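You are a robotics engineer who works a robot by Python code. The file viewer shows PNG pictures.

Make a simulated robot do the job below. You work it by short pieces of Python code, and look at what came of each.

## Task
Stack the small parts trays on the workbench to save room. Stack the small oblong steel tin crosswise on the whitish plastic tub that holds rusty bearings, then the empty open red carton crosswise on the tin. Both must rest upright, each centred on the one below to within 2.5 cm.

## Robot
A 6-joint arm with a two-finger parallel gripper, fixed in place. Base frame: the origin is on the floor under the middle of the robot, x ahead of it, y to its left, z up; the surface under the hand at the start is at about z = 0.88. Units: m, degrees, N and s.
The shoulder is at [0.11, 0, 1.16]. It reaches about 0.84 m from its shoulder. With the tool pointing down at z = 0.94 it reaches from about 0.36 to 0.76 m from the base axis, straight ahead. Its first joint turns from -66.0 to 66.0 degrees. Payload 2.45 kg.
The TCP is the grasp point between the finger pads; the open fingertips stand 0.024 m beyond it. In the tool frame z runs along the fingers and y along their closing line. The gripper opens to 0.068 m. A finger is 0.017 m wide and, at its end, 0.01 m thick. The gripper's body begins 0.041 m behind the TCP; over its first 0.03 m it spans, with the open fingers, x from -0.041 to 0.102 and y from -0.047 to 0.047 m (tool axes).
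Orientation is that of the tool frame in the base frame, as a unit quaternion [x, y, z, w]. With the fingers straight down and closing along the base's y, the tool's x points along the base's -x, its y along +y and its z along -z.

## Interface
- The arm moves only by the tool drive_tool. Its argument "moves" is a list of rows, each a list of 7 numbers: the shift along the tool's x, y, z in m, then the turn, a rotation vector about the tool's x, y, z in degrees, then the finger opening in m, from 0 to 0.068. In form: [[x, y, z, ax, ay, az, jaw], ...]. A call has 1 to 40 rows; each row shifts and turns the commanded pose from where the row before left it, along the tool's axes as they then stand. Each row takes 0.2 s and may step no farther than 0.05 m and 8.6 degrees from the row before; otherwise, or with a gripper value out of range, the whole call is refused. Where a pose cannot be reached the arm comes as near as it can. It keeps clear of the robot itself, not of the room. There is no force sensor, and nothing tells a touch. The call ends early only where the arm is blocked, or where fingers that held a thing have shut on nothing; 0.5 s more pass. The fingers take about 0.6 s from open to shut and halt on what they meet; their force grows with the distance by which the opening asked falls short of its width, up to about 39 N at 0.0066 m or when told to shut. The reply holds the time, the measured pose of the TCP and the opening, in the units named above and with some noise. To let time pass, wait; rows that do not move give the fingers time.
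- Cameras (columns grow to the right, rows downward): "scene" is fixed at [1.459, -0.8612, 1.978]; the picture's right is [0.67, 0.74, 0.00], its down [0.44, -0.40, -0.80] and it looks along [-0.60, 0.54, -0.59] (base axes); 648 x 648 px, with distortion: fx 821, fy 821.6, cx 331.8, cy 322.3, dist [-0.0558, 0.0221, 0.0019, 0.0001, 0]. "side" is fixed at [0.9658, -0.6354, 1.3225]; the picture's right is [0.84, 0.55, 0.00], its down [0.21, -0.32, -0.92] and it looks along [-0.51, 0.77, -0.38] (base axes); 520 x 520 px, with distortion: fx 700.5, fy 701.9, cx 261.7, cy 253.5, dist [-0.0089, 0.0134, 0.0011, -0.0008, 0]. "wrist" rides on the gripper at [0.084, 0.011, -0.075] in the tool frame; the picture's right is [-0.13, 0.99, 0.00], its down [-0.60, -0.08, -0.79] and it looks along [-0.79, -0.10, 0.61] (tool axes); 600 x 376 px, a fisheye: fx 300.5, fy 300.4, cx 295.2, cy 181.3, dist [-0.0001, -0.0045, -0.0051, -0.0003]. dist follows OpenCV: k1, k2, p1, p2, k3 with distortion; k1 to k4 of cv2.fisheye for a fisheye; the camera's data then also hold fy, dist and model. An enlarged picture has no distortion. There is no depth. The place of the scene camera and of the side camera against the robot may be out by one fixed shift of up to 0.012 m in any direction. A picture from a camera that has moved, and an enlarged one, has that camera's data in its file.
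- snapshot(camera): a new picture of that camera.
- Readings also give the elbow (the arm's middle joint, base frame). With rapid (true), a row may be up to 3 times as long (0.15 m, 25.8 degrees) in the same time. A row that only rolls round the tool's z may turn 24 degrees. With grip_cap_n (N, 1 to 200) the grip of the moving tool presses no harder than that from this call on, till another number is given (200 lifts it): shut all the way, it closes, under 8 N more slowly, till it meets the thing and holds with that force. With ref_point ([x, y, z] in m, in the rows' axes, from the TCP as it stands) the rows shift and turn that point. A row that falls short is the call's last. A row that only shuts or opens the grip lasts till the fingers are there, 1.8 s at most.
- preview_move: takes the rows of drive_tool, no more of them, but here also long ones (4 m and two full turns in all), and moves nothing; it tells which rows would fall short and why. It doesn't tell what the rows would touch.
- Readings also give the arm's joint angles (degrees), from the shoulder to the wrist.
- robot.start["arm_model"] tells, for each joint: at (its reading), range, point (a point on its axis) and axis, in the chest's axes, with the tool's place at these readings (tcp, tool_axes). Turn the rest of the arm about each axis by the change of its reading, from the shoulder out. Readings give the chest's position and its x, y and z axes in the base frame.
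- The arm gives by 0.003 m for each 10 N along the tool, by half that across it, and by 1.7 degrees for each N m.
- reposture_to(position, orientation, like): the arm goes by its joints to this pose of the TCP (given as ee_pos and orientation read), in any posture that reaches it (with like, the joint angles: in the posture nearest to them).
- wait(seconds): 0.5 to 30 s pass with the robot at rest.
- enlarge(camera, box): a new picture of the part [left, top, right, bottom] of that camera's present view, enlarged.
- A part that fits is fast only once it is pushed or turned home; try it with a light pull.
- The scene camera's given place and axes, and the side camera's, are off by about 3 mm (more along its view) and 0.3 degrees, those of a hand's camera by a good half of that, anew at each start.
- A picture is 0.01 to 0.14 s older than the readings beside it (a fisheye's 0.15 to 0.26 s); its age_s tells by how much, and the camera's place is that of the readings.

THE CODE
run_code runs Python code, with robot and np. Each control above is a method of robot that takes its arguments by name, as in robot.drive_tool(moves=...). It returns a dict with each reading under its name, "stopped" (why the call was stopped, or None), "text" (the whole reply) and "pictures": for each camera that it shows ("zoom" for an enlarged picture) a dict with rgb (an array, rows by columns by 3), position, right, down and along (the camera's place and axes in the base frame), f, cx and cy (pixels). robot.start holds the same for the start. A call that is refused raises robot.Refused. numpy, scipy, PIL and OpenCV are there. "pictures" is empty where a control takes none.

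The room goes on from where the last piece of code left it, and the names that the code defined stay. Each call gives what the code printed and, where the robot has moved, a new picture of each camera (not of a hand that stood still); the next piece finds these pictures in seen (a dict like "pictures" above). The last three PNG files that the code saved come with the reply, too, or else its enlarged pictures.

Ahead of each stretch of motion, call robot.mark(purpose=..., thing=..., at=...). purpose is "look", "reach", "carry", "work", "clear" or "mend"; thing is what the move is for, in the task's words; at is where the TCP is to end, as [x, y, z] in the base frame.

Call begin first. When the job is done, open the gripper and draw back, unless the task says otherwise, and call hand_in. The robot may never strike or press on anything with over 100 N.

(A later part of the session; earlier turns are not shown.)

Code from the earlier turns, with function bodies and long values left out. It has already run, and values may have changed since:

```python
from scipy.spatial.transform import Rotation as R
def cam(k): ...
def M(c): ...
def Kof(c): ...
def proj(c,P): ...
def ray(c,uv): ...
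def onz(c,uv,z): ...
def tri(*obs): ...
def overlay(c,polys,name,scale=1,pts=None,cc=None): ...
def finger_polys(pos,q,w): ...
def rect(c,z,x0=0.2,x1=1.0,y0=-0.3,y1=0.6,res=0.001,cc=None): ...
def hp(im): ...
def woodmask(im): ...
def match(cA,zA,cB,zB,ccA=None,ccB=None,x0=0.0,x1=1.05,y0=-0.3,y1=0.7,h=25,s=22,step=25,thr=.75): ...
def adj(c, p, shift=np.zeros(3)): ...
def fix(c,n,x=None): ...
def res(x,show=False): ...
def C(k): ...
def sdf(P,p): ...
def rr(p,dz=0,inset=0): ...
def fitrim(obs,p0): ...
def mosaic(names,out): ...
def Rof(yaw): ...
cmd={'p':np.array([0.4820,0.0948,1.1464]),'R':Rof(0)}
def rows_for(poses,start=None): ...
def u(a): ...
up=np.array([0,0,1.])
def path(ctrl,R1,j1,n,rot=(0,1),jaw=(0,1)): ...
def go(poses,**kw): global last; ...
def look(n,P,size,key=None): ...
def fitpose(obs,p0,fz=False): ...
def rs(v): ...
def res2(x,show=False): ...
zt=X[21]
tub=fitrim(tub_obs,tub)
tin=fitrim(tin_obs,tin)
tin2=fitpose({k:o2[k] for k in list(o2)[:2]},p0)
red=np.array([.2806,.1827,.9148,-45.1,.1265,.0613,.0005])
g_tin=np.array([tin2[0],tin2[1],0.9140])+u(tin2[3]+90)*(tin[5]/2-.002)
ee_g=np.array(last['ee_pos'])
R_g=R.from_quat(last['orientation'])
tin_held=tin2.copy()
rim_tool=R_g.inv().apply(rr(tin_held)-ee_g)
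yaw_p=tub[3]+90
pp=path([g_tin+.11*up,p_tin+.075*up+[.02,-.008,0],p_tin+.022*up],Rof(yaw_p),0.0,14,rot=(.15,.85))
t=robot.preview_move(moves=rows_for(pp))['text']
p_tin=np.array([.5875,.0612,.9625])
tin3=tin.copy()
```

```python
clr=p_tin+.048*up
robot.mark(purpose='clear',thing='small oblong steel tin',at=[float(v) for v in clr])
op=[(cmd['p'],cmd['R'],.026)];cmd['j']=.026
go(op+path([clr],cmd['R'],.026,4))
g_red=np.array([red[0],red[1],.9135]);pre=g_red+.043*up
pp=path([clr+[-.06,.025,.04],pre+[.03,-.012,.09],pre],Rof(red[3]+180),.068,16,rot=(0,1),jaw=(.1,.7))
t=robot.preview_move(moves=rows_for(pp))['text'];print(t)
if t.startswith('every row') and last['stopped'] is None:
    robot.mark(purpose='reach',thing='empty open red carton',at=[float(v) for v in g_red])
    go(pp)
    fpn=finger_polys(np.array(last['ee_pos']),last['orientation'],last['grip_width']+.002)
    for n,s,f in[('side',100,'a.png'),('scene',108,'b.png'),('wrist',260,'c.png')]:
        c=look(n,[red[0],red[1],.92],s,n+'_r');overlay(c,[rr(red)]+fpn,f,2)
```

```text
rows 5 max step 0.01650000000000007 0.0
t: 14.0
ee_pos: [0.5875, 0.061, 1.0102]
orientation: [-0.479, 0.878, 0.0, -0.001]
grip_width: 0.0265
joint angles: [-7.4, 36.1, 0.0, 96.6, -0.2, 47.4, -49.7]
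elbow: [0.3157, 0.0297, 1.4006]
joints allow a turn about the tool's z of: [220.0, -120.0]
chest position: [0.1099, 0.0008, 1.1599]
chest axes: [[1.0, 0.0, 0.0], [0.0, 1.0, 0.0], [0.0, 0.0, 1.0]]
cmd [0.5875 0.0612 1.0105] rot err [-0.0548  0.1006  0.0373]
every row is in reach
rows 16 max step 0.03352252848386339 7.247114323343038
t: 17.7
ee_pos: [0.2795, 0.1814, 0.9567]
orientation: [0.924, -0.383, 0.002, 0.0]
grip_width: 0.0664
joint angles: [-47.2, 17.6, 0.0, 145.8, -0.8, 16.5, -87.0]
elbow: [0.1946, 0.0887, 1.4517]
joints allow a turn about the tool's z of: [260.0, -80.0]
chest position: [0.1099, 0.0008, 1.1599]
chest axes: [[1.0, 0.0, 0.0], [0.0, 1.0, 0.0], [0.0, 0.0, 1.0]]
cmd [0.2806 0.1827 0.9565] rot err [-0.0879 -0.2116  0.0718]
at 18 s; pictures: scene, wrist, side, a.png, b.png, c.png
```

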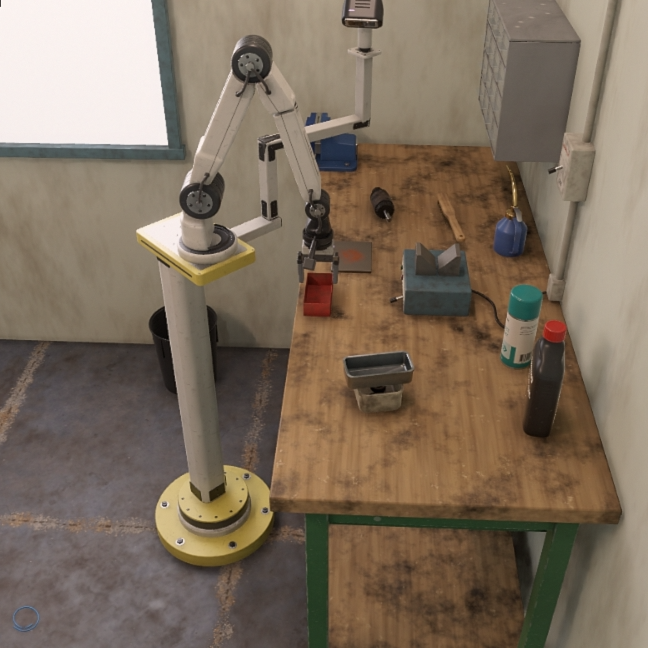

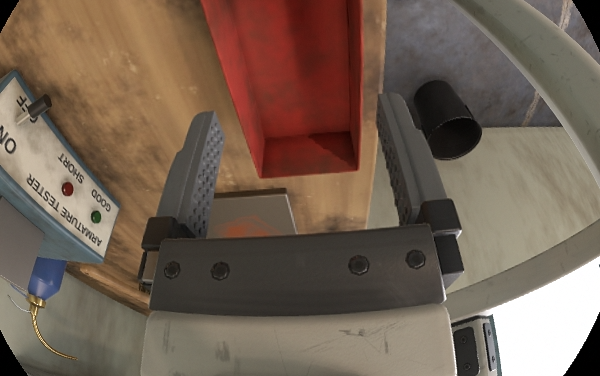

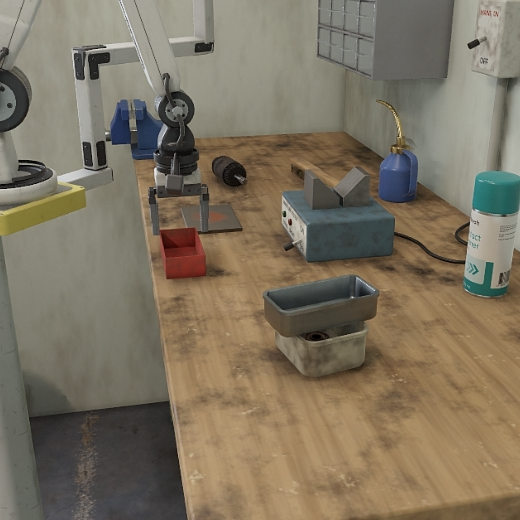

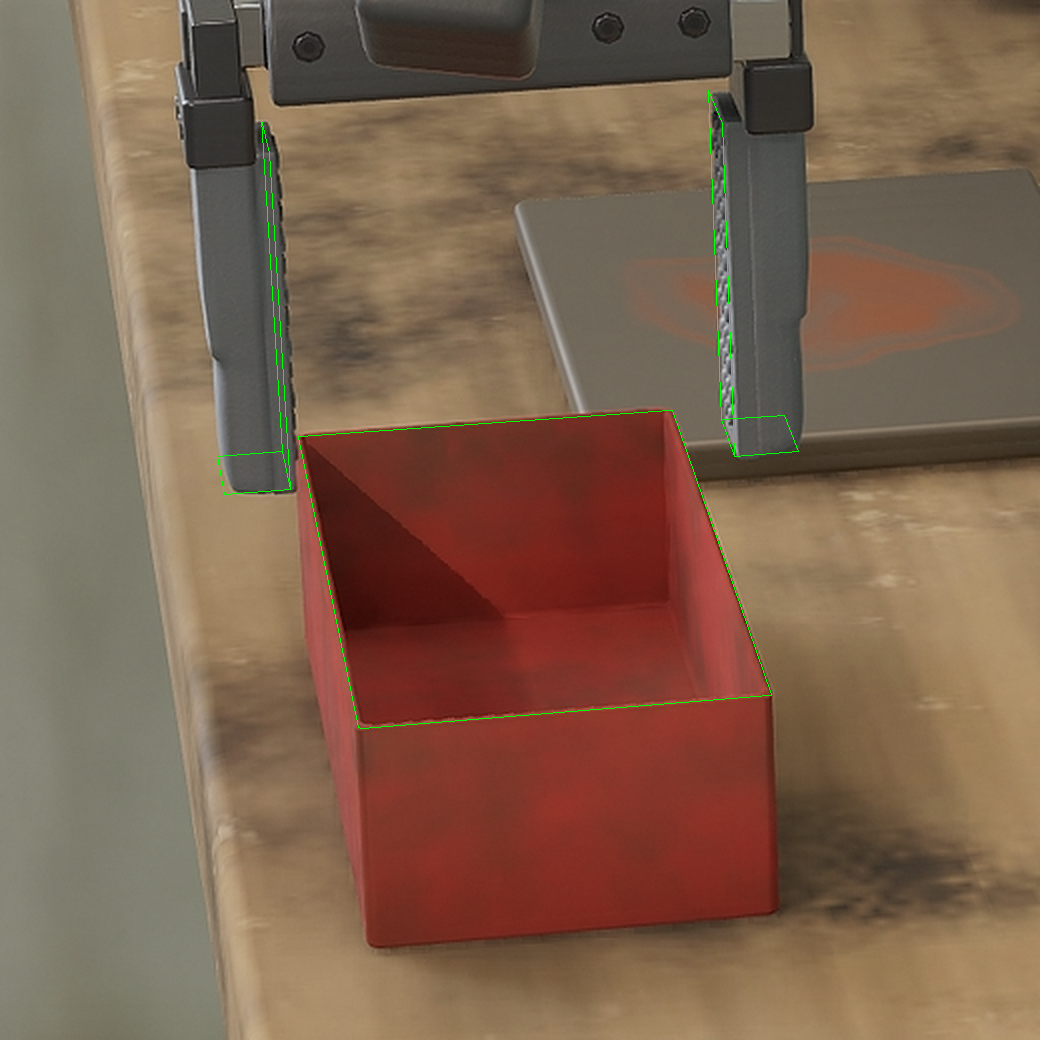

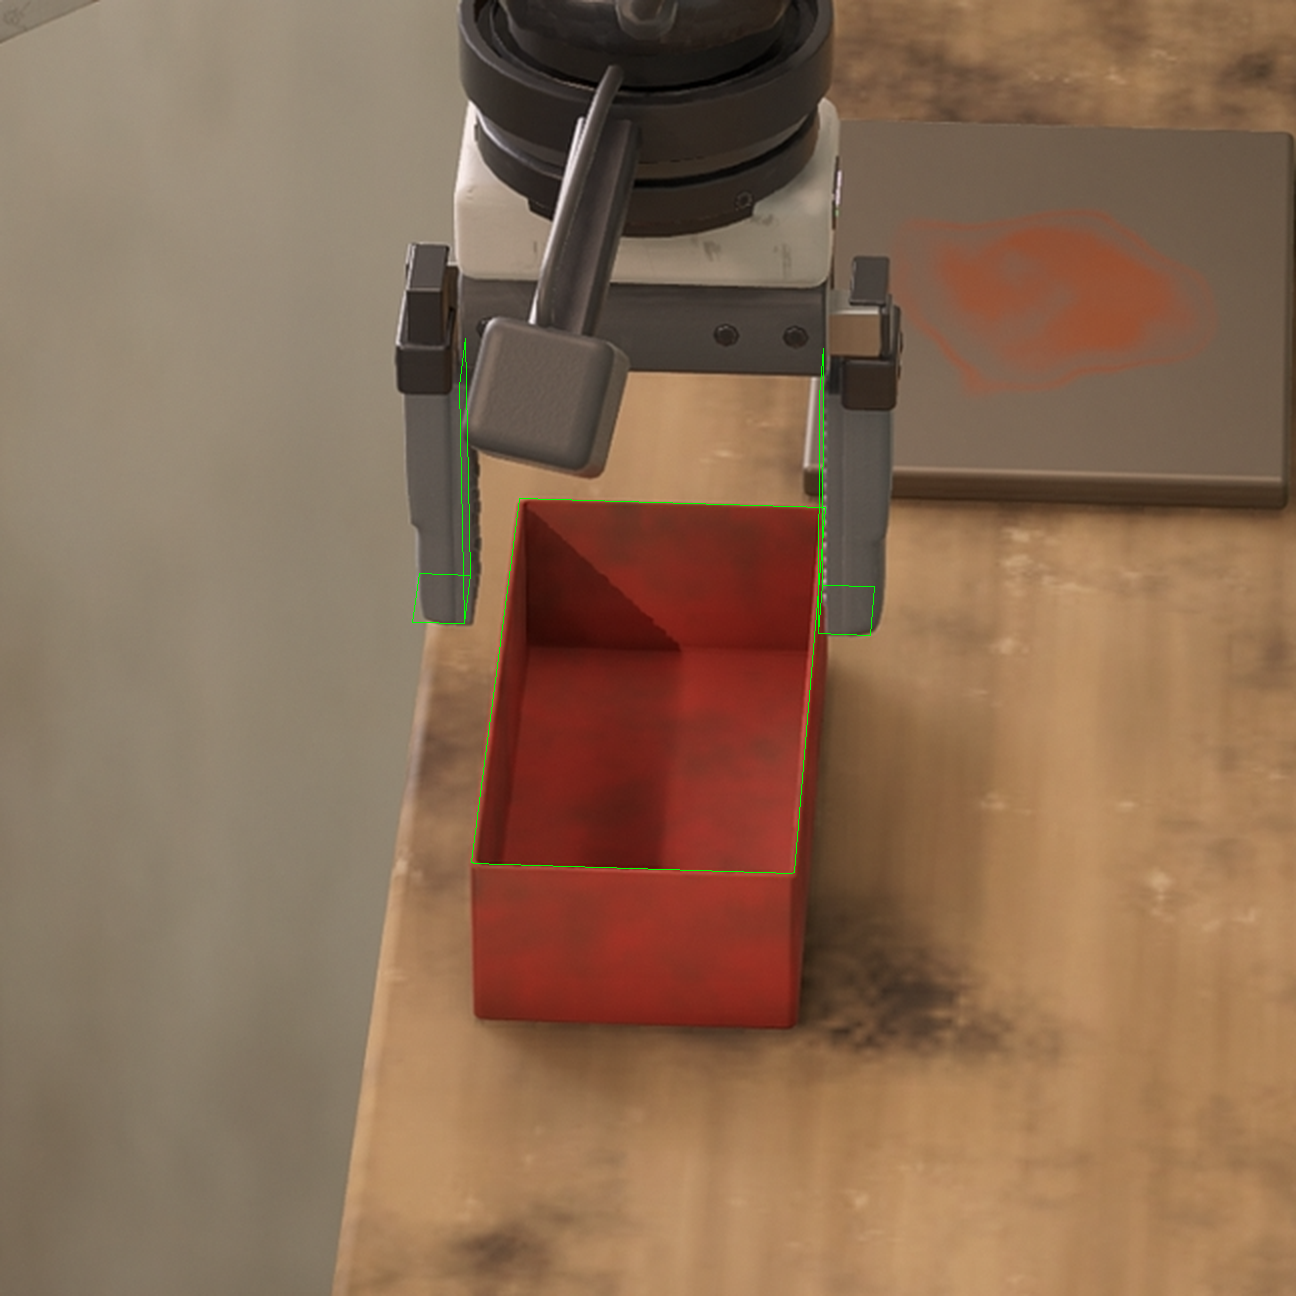

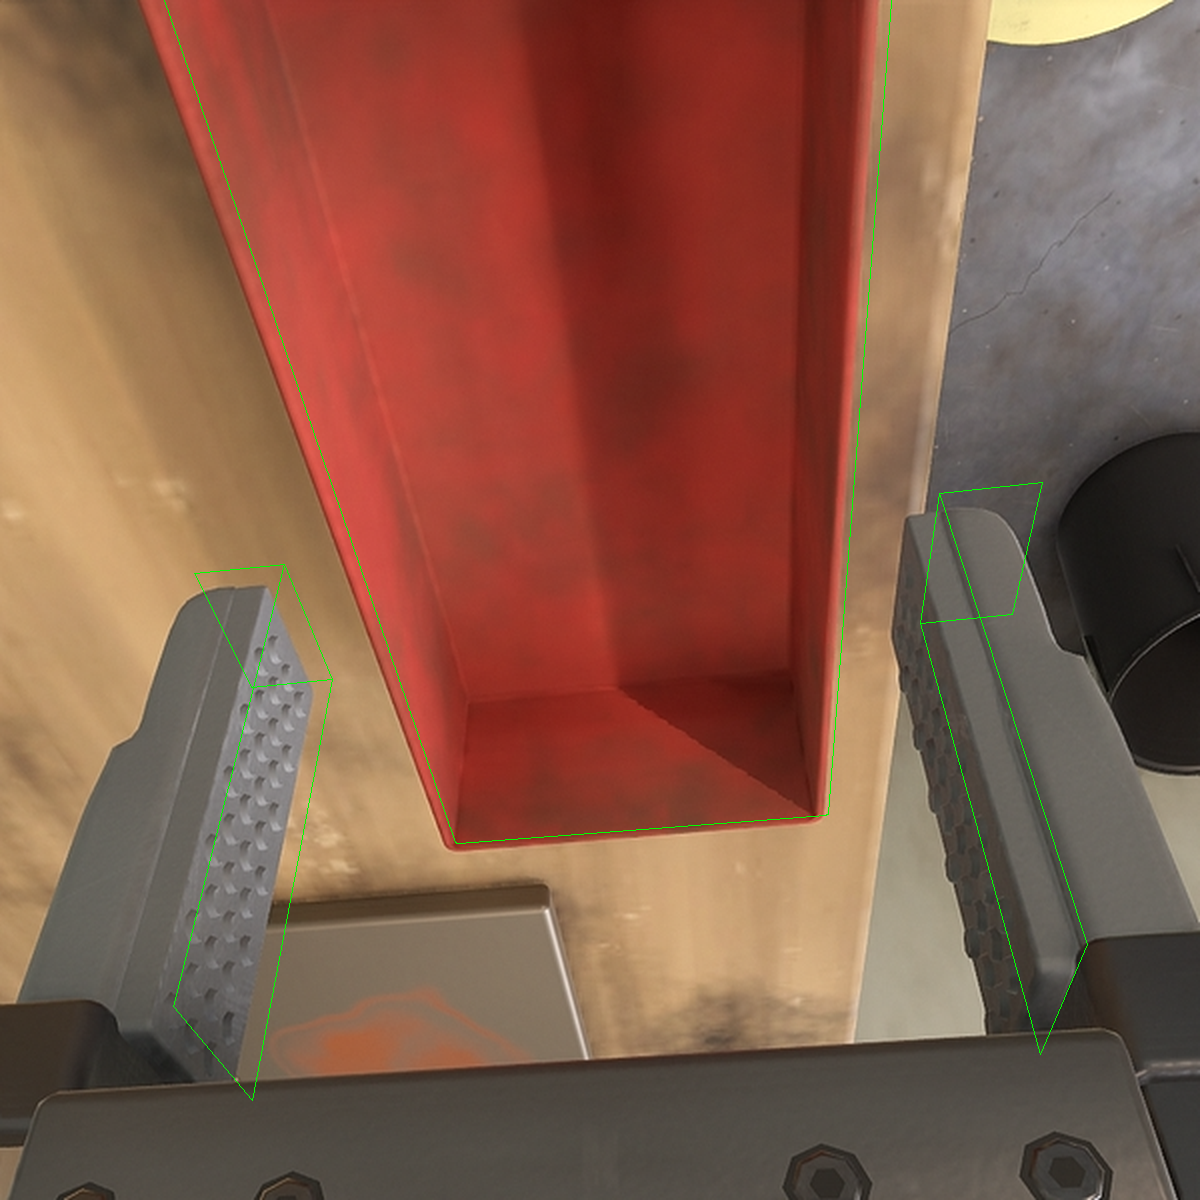

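```python
s_=robot.snapshot(camera='wrist');print({k:v for k,v in s_.items() if k!='pictures'},s_['pictures']['wrist']['position'],cam('wrist_r')['position'],last['pictures']['wrist']['position'] if 'wrist' in last['pictures'] else None)
ax=u(red[3]+90);ctr=np.array([red[0],red[1],0])
h=lambda p:(np.array(p,float)+.5)/2-.5
ztip=.9567-.024
for k,fl,ed in[('wrist_r',[(267,586),(312,688),(907,517),(892,632)],[(141,0),(290,420),(443,845),(877,0),(850,420),(824,818)]),
                ('side_r',[(294,491),(739,457)],[(297,436),(358,729),(673,409),(773,694)]),
                ('scene_r',[(474,626),(826,635)],[(520,499),(471,864),(828,507),(796,874)])]:
    c=C(k);f=(onz(c,h(fl),ztip)-ctr)@ax;e=(onz(c,h(ed),red[2])-ctr)@ax
    print(k,'fingers',f,'carton',e,'carton minus fingers',e.mean()-f.mean())
tin_s=look('side',[tub[0],tub[1],.935],150,'side_t');overlay(tin_s,[rr(tin3)],'a.png',2)
tin_c=look('scene',[tub[0],tub[1],.935],108,'scene_t');overlay(tin_c,[rr(tin3)],'b.png',2)
```

```text
{'stopped': None, 'text': 'taken', 'taken': ''} [0.3303 0.1171 1.0299] [0.3303 0.1171 1.0299] None
wrist_r fingers [ 0.0355  0.0354 -0.0329 -0.0328] carton [ 0.0326  0.0329  0.033  -0.0294 -0.0296 -0.03  ] carton minus fingers 0.00027077867659780247
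side_r fingers [-0.0354  0.0332] carton [-0.0308 -0.0308  0.0308  0.0308] carton minus fingers 0.0011353472712708774
scene_r fingers [-0.034   0.0339] carton [-0.0306 -0.0307  0.0309  0.0308] carton minus fingers 0.0001759300588401718
at 18 s; pictures: a.png, b.png
```

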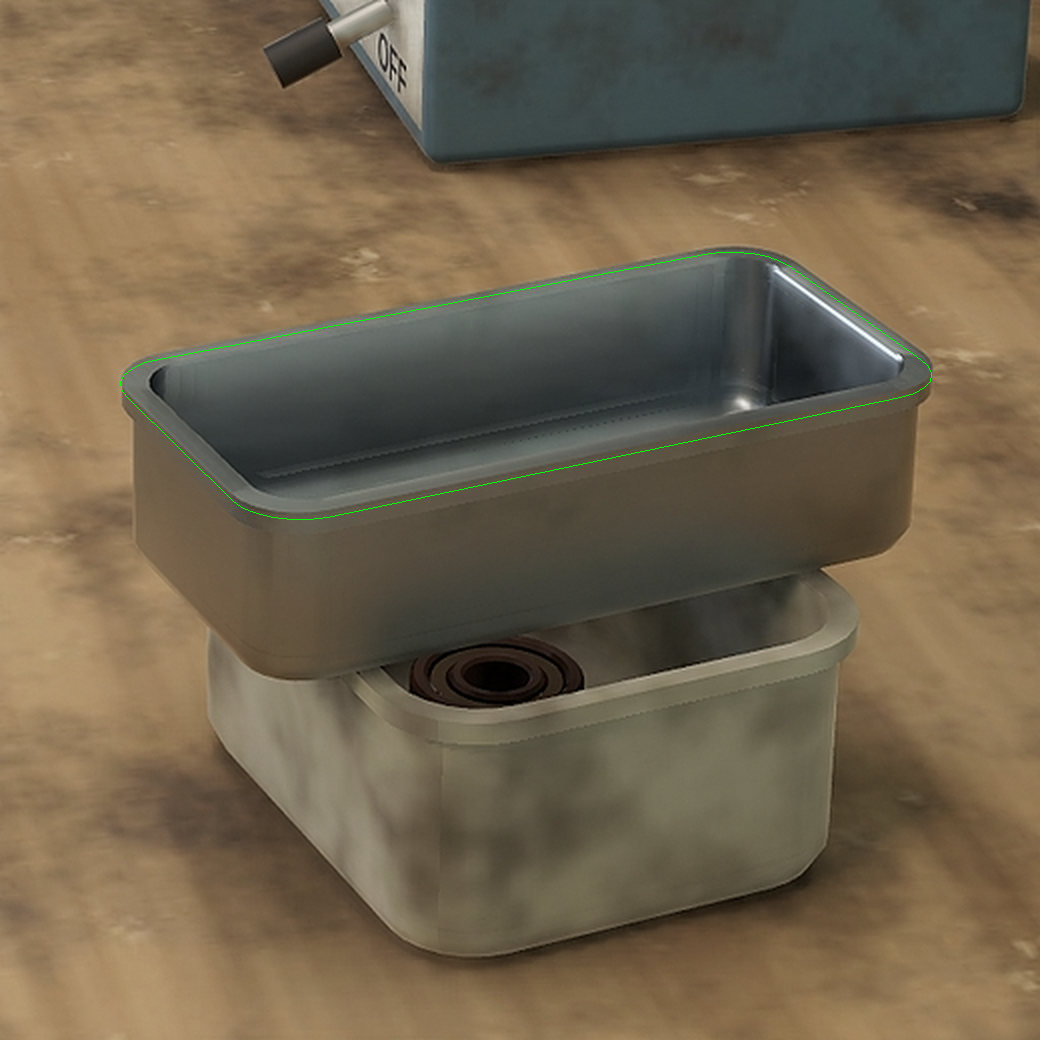

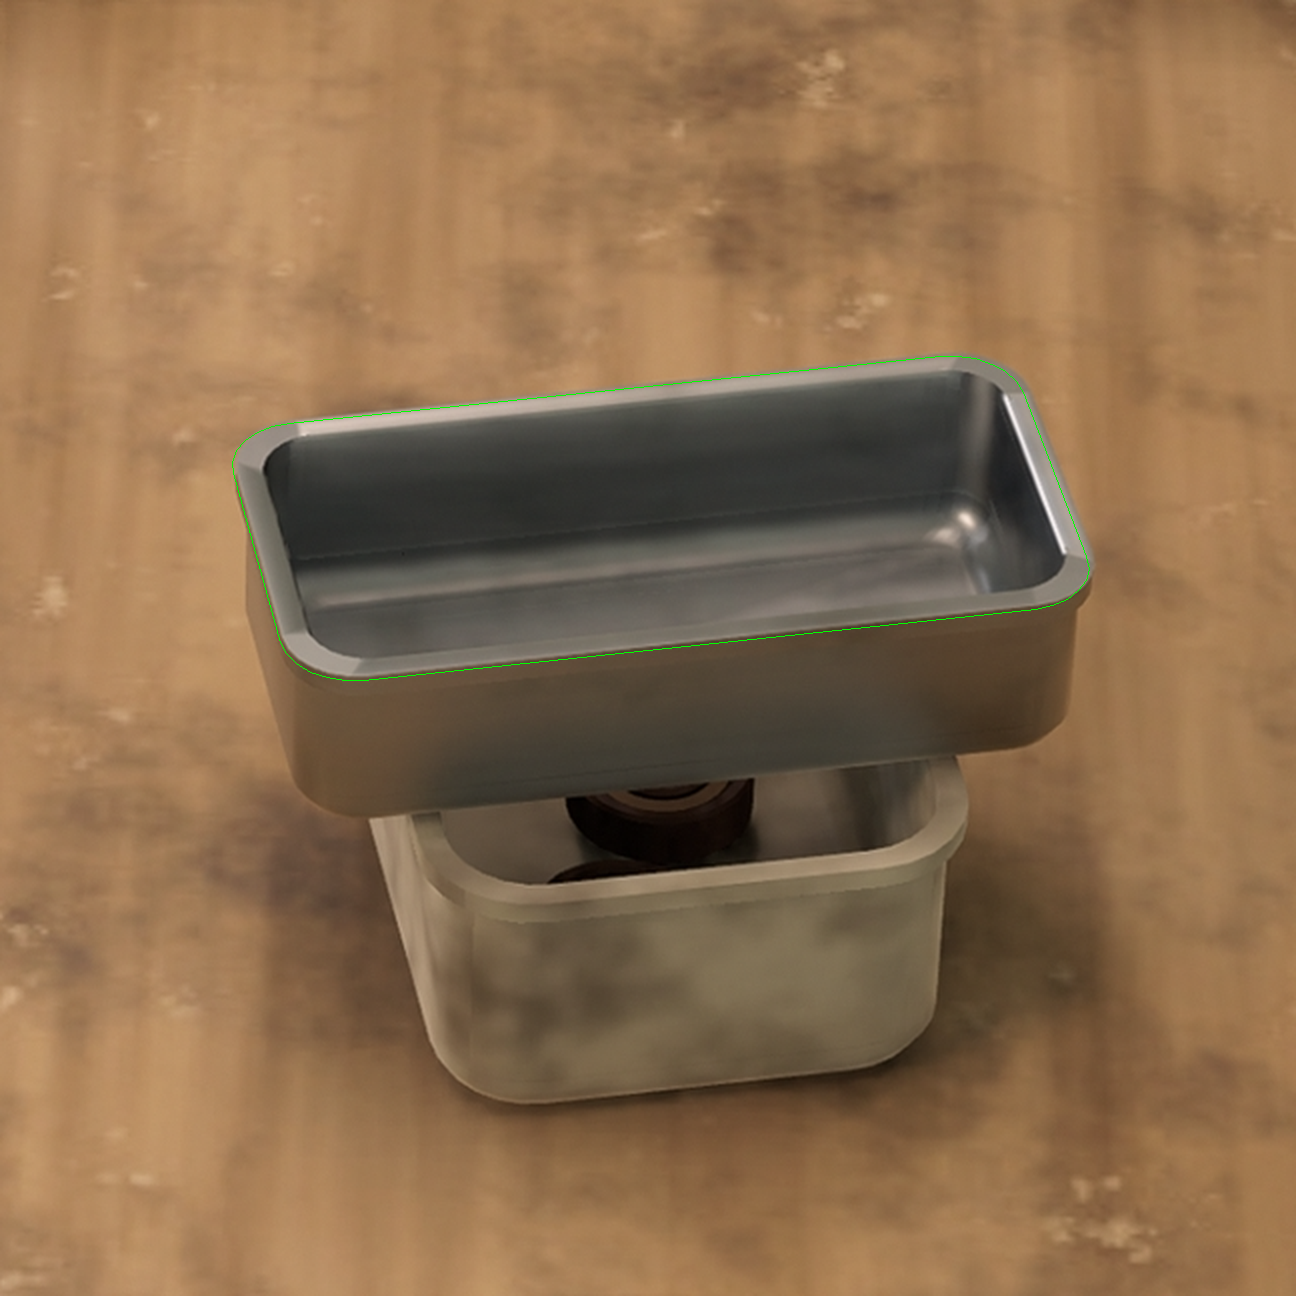

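```python
g_red=np.array([red[0],red[1],.9125])-ax*.0005
pp=path([g_red],cmd['R'],.068,6)
t=robot.preview_move(moves=rows_for(pp))['text'];print(t)
if t.startswith('every row'):
    robot.mark(purpose='reach',thing='empty open red carton',at=[float(v) for v in g_red])
    go(pp)
    for n,s,f in[('side',100,'a.png'),('scene',108,'b.png')]:
        c=look(n,[red[0],red[1],.91],s,n+'_r');overlay(c,[rr(red)],f,1)
```

```text
every row is in reach
rows 6 max step 0.010593276493073945 0.0
t: 19.2
ee_pos: [0.2785, 0.1826, 0.9121]
orientation: [0.923, -0.384, 0.002, 0.001]
grip_width: 0.0664
joint angles: [-47.5, 28.2, 0.0, 144.2, -1.7, 7.5, -85.8]
elbow: [0.2283, 0.1266, 1.4264]
joints allow a turn about the tool's z of: [260.0, -90.0]
chest position: [0.1099, 0.0008, 1.1599]
chest axes: [[1.0, 0.0, 0.0], [0.0, 1.0, 0.0], [0.0, 0.0, 1.0]]
cmd [0.2802 0.1823 0.9125] rot err [-0.1938 -0.1678 -0.078 ]
at 19 s; pictures: scene, wrist, side, a.png, b.png
```

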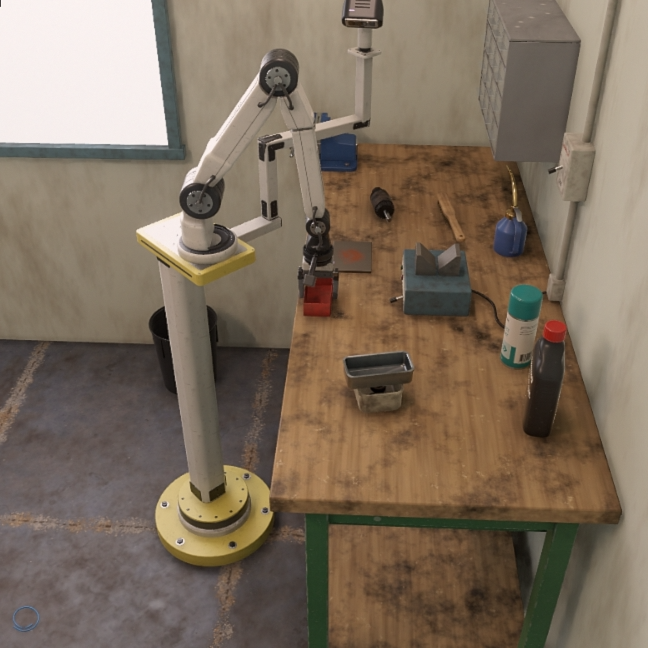

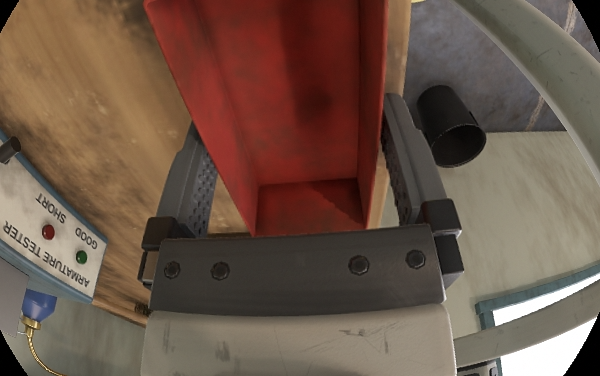

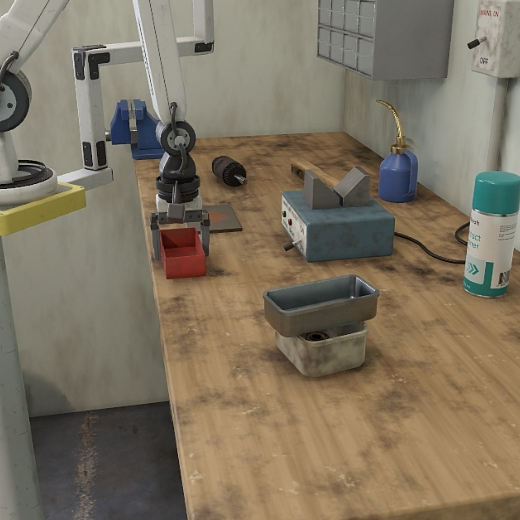

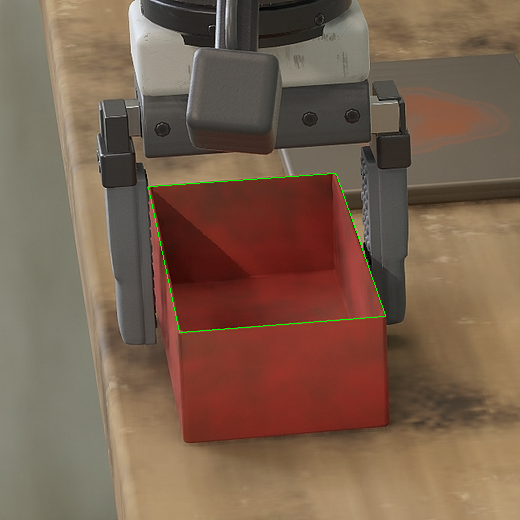

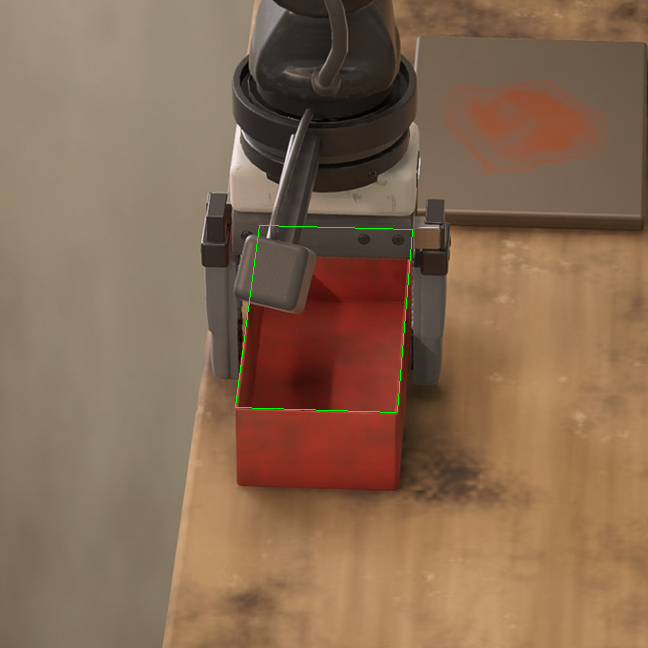

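```python
go([(cmd['p'],cmd['R'],0.0)],grip_cap_n=7)
ee_g=np.array(last['ee_pos']);R_g=R.from_quat(last['orientation'])
tin3[:3]=[.6120,.0454,.9642]
p_red=np.array([tin3[0],tin3[1],ee_g[2]+tin3[2]-zt])
pp=path([g_red+.15*up+[.005,0,0],p_red+.085*up+[-.04,.016,0],p_red+.022*up],Rof(yaw_p+90),0.0,18,rot=(.15,.85))
for p in pp:print(p[0],p[0][2]-(ee_g[2]-zt)-tin3[2])
print(robot.preview_move(moves=rows_for(pp))['text'])
```

```text
rows 1 max step 0.0 0.0
t: 20.0
ee_pos: [0.2786, 0.1827, 0.9121]
orientation: [0.923, -0.384, 0.002, 0.001]
grip_width: 0.0614
joint angles: [-47.5, 28.2, 0.0, 144.2, -1.7, 7.5, -85.8]
elbow: [0.2283, 0.1266, 1.4264]
joints allow a turn about the tool's z of: [260.0, -90.0]
chest position: [0.1099, 0.0008, 1.1599]
chest axes: [[1.0, 0.0, 0.0], [0.0, 1.0, 0.0], [0.0, 0.0, 1.0]]
cmd [0.2802 0.1823 0.9125] rot err [-0.1938 -0.1678 -0.078 ]
[0.2804 0.1823 0.9163] -0.0799908215373607
[0.2817 0.1819 0.9272] -0.0691180090201855
[0.2858 0.1804 0.9438] -0.05253618928462089
[0.295  0.1768 0.964 ] -0.032371964733596936
[0.3107 0.1705 0.9849] -0.011440403448312875
[0.3325 0.1616 1.0041] 0.007814659481511277
[0.3592 0.1506 1.0204] 0.02407420128957527
[0.3892 0.1381 1.0333] 0.036915723336414796
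[0.4211 0.1248 1.0427] 0.04633759370826818
[0.4537 0.1113 1.0488] 0.05248561743129487
[0.4858 0.0978 1.0519] 0.055537706785735885
[0.5164 0.0851 1.052 ] 0.055671733818895675
[0.5444 0.0734 1.0494] 0.05307271306064587
[0.5688 0.0632 1.0443] 0.04796835404707345
[0.5885 0.055  1.0371] 0.04075948889397463
[0.6023 0.0493 1.0287] 0.03238860083292561
[0.6098 0.0463 1.0214] 0.025048341971851795
[0.612  0.0454 1.0183] 0.02200000000000013
every row is in reach
at 20 s; pictures: scene, wrist, side
```

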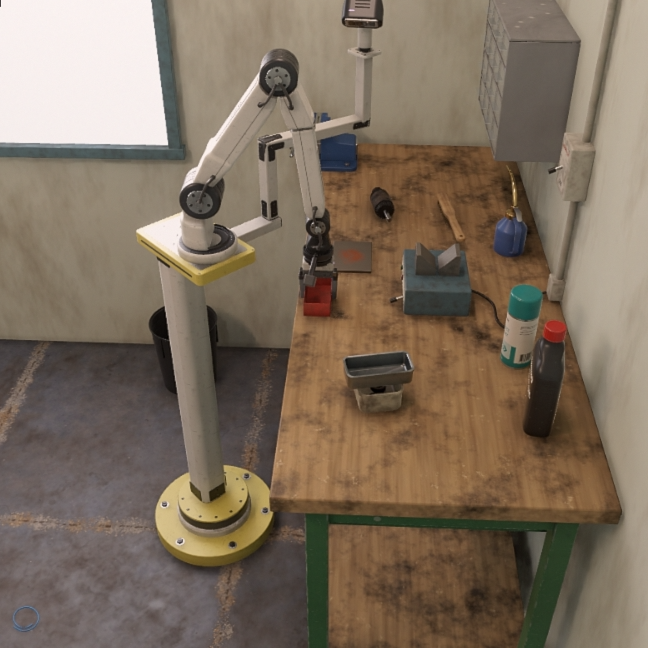

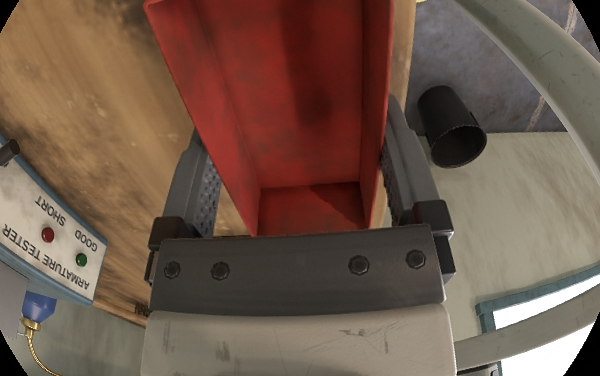

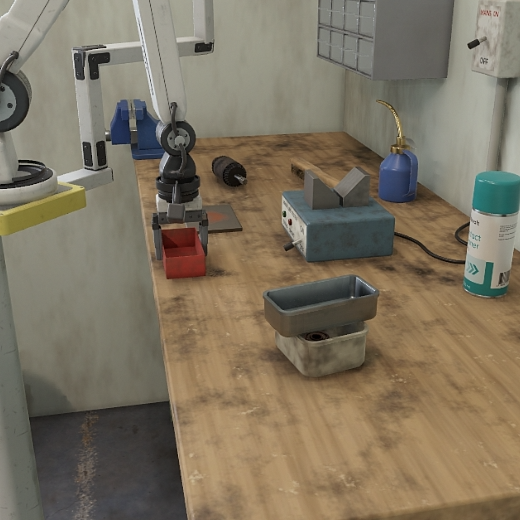

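```python
red_tool=R_g.inv().apply(rr(red)-ax*.001-ee_g)
robot.mark(purpose='carry',thing='empty open red carton',at=[float(v) for v in p_red])
go(pp)
rim=R.from_quat(last['orientation']).apply(red_tool)+last['ee_pos'];print(rim[:-1].mean(0))
for n,s,f in[('side',170,'a.png'),('scene',108,'b.png')]:
    c=look(n,[tub[0],tub[1],.96],s,n+'_h');overlay(c,[rr(tin3),rim],f,2)
```

```text
rows 18 max step 0.035819184557646724 1.4573969616528413
t: 23.9
ee_pos: [0.6109, 0.0451, 1.0185]
orientation: [0.959, -0.283, -0.002, 0.0]
grip_width: 0.0614
joint angles: [-5.2, 38.5, 0.0, 90.7, 0.2, 51.0, -142.1]
elbow: [0.3317, 0.0219, 1.3901]
joints allow a turn about the tool's z of: [310.0, -30.0]
chest position: [0.1099, 0.0008, 1.1599]
chest axes: [[1.0, 0.0, 0.0], [0.0, 1.0, 0.0], [0.0, 0.0, 1.0]]
cmd [0.612  0.0454 1.0183] rot err [ 0.0647  0.2199 -0.0753]
[0.6123 0.0447 1.0212]
at 24 s; pictures: scene, wrist, side, a.png, b.png
```

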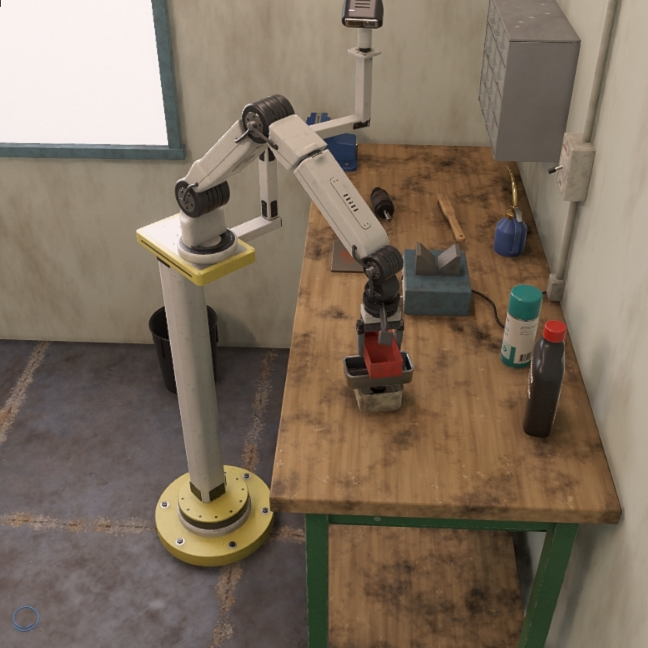

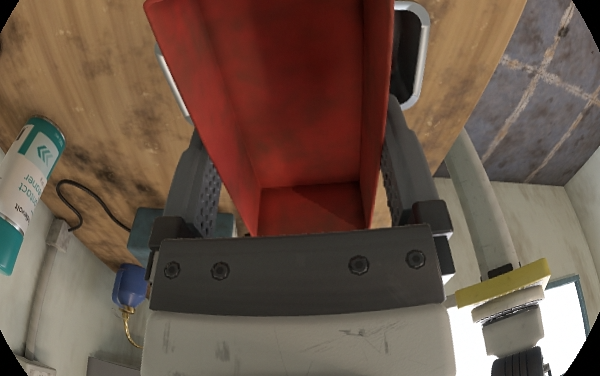

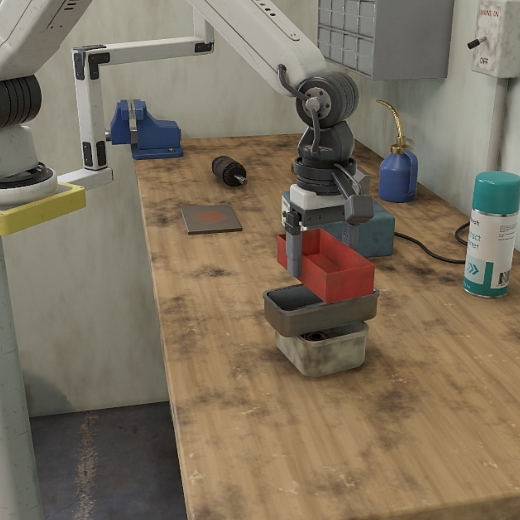

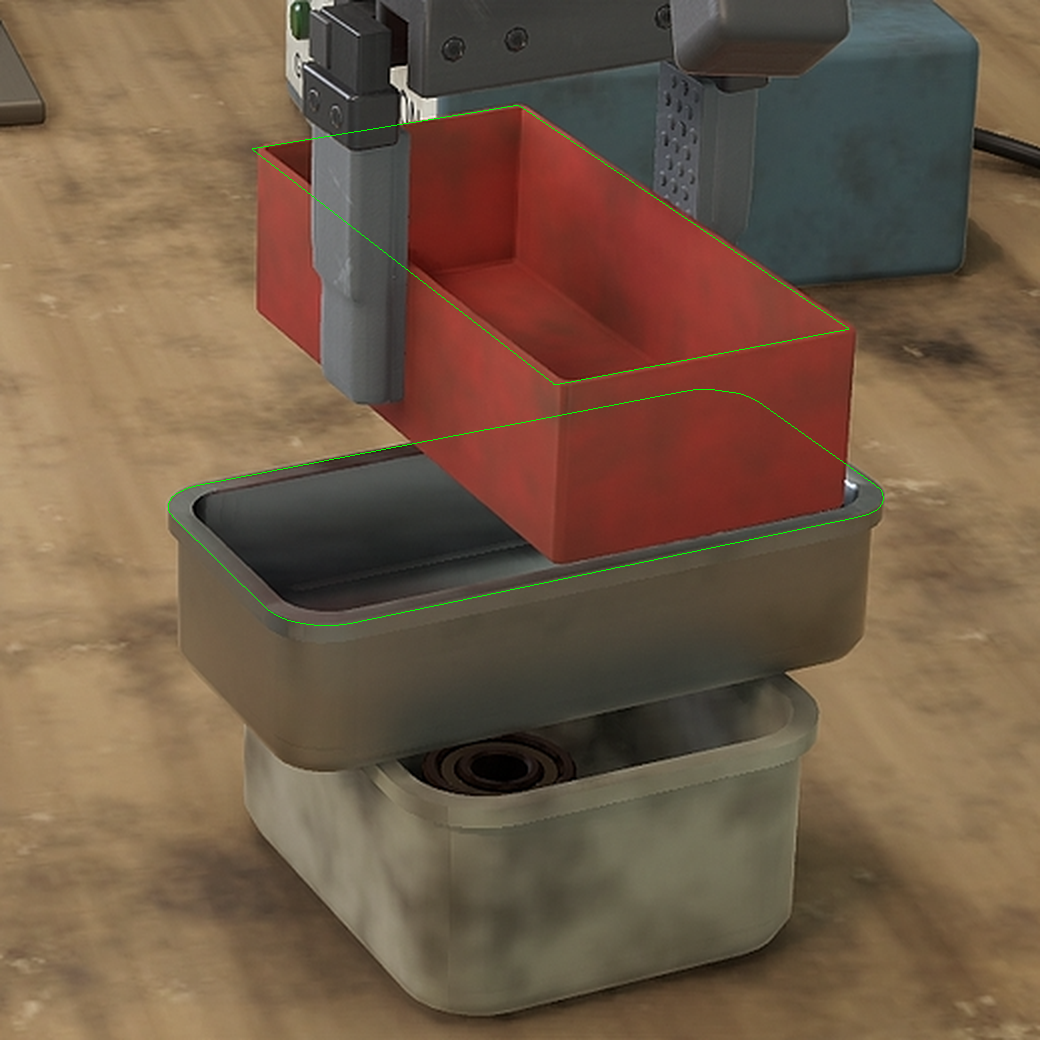

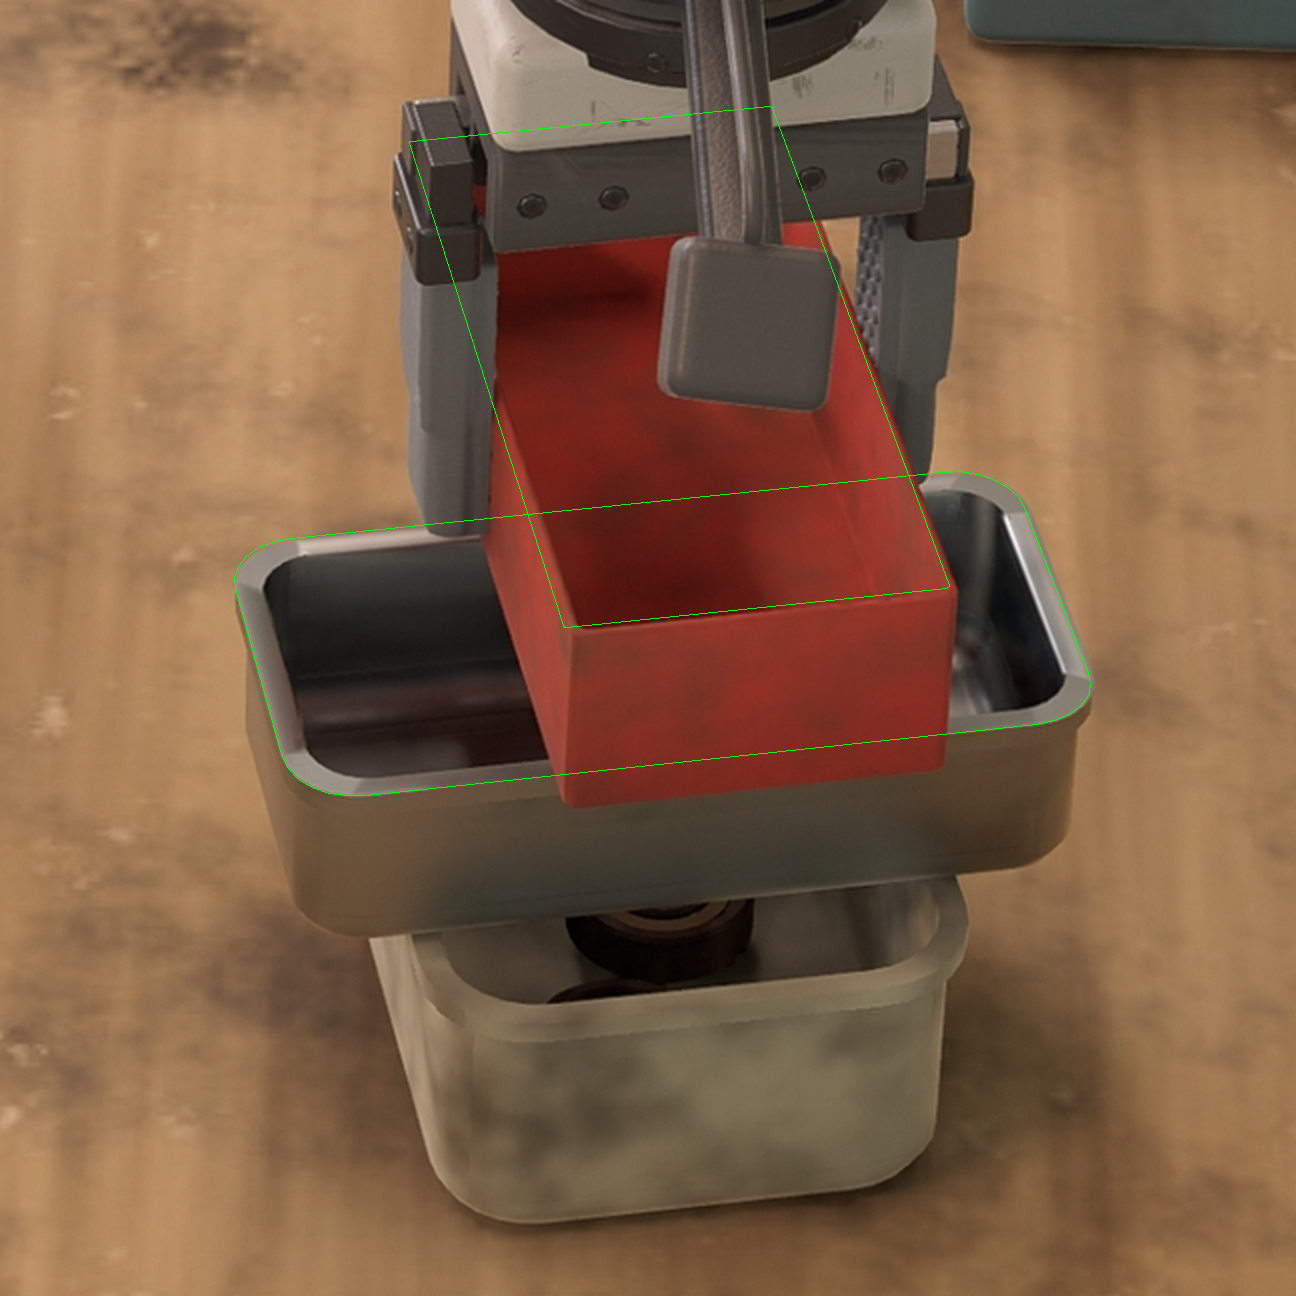

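```python
p_red=np.array([.6112,.0453,.9957])
robot.mark(purpose='carry',thing='empty open red carton',at=[float(v) for v in p_red])
go(path([p_red],cmd['R'],0.0,5))
red3=red.copy();red3[:4]=[tin3[0],tin3[1],tin3[2]+red[2]-zt,yaw_p-90]
for n,s,f in[('side',170,'a.png')]:
    c=look(n,[tub[0],tub[1],.95],s,n+'_h');overlay(c,[rr(tin3),rr(red3)],f,2)
```

```text
rows 5 max step 0.006704289465442775 0.0
t: 25.1
ee_pos: [0.6111, 0.0453, 0.9969]
orientation: [0.959, -0.283, 0.0, -0.001]
grip_width: 0.0614
joint angles: [-5.1, 40.7, 0.0, 91.1, 0.2, 48.2, -142.2]
elbow: [0.3365, 0.0189, 1.3832]
joints allow a turn about the tool's z of: [310.0, -30.0]
chest position: [0.1098, 0.0008, 1.1599]
chest axes: [[1.0, 0.0, 0.0001], [0.0, 1.0, 0.0], [-0.0001, 0.0, 1.0]]
cmd [0.6112 0.0453 0.9957] rot err [ 0.1099 -0.0324 -0.0753]
at 25 s; pictures: scene, wrist, side, a.png
```

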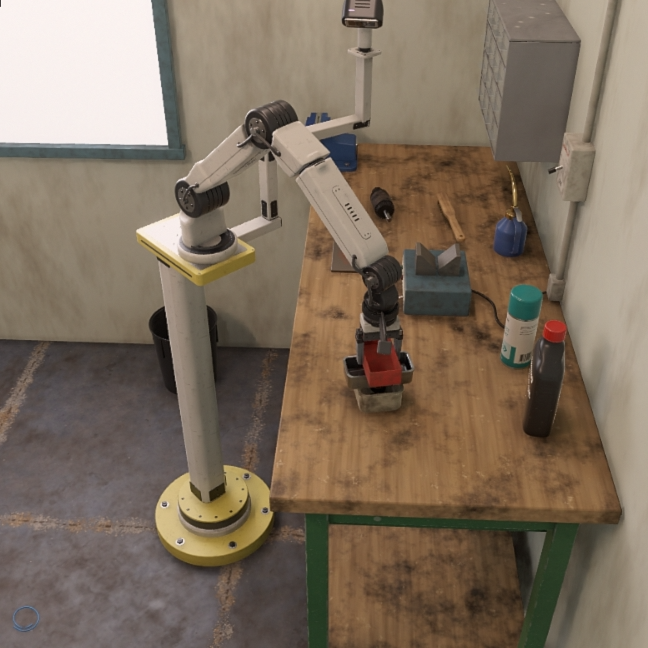

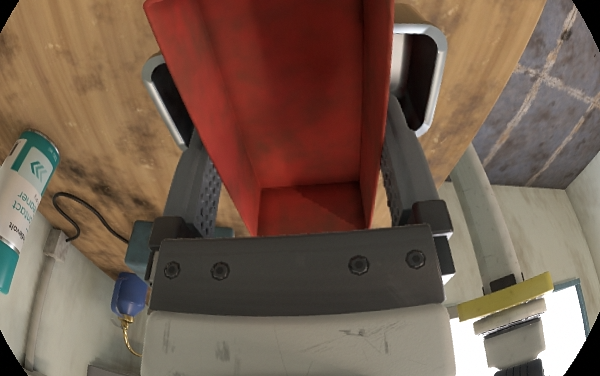

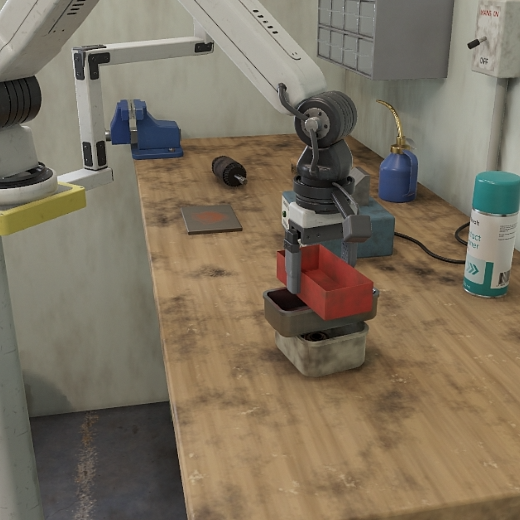

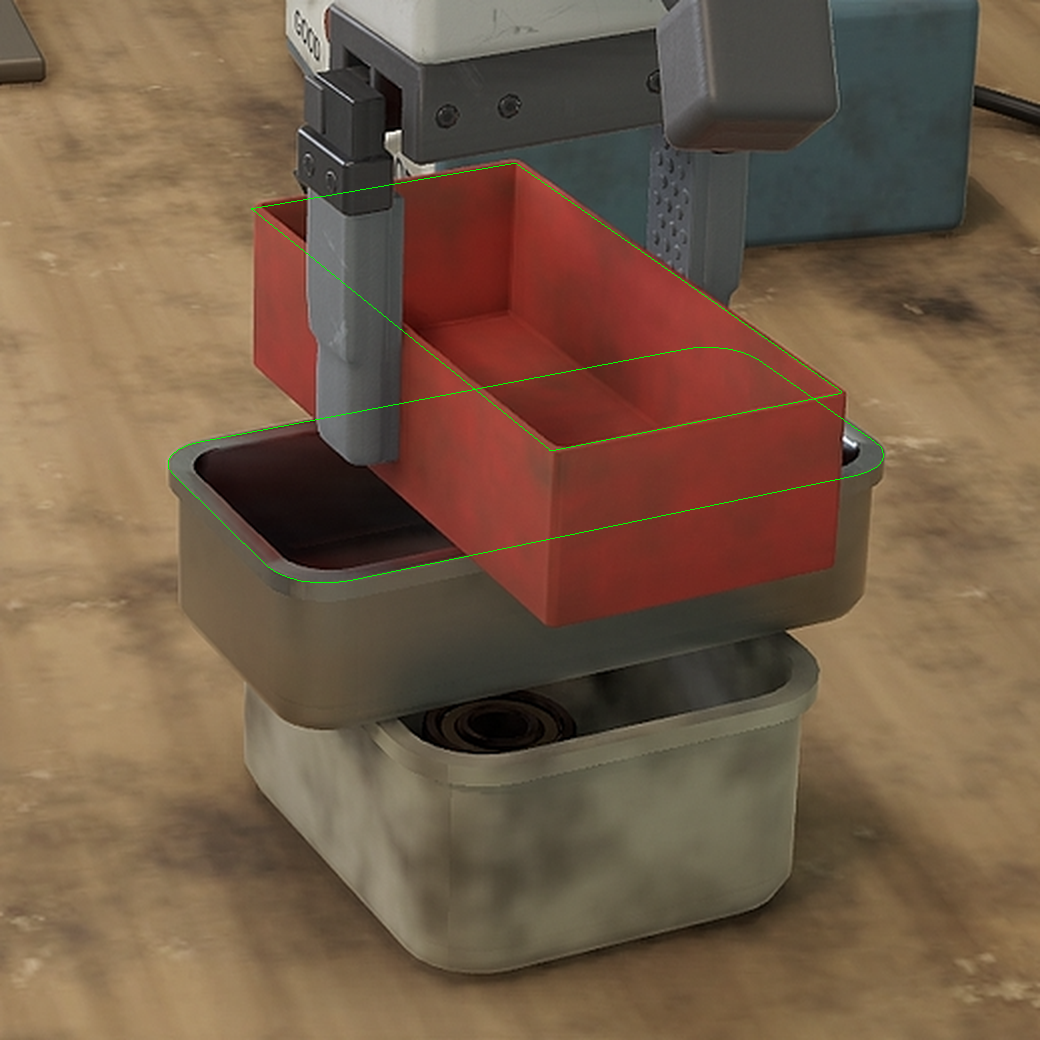

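```python
end=p_red+.14*up
robot.mark(purpose='clear',thing='empty open red carton',at=[float(v) for v in end])
go([(cmd['p'],cmd['R'],.068)])
if last['grip_width']>.066:
    go(path([end],cmd['R'],.068,9))
for n,s,f in[('side',170,'a.png'),('scene',108,'b.png')]:
    c=look(n,[tub[0],tub[1],.945],s,n+'_e');overlay(c,[rr(tub),rr(tin3),rr(red3)],f,2)
```

```text
rows 1 max step 0.0 0.0
t: 25.7
ee_pos: [0.6096, 0.0446, 0.995]
orientation: [0.959, -0.283, 0.0, -0.001]
grip_width: 0.0681
joint angles: [-5.2, 40.7, 0.0, 91.6, 0.1, 47.7, -142.1]
elbow: [0.3389, 0.0206, 1.3807]
joints allow a turn about the tool's z of: [310.0, -30.0]
chest position: [0.1099, 0.0008, 1.1599]
chest axes: [[1.0, 0.0, 0.0], [0.0, 1.0, 0.0], [0.0, 0.0, 1.0]]
cmd [0.6112 0.0453 0.9957] rot err [ 0.1099 -0.0324 -0.0753]
rows 9 max step 0.02323731138545937 0.0
t: 27.9
ee_pos: [0.6106, 0.0453, 1.1354]
orientation: [0.959, -0.283, 0.0, -0.001]
grip_width: 0.0681
joint angles: [-5.1, 28.5, 0.0, 85.2, 0.1, 66.2, -142.1]
elbow: [0.2868, 0.0189, 1.4236]
joints allow a turn about the tool's z of: [310.0, -30.0]
chest position: [0.1099, 0.0008, 1.1599]
chest axes: [[1.0, 0.0, 0.0], [0.0, 1.0, 0.0], [0.0, 0.0, 1.0]]
cmd [0.6112 0.0453 1.1357] rot err [ 0.1099 -0.0324 -0.0753]
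at 28 s; pictures: scene, wrist, side, a.png, b.png
```

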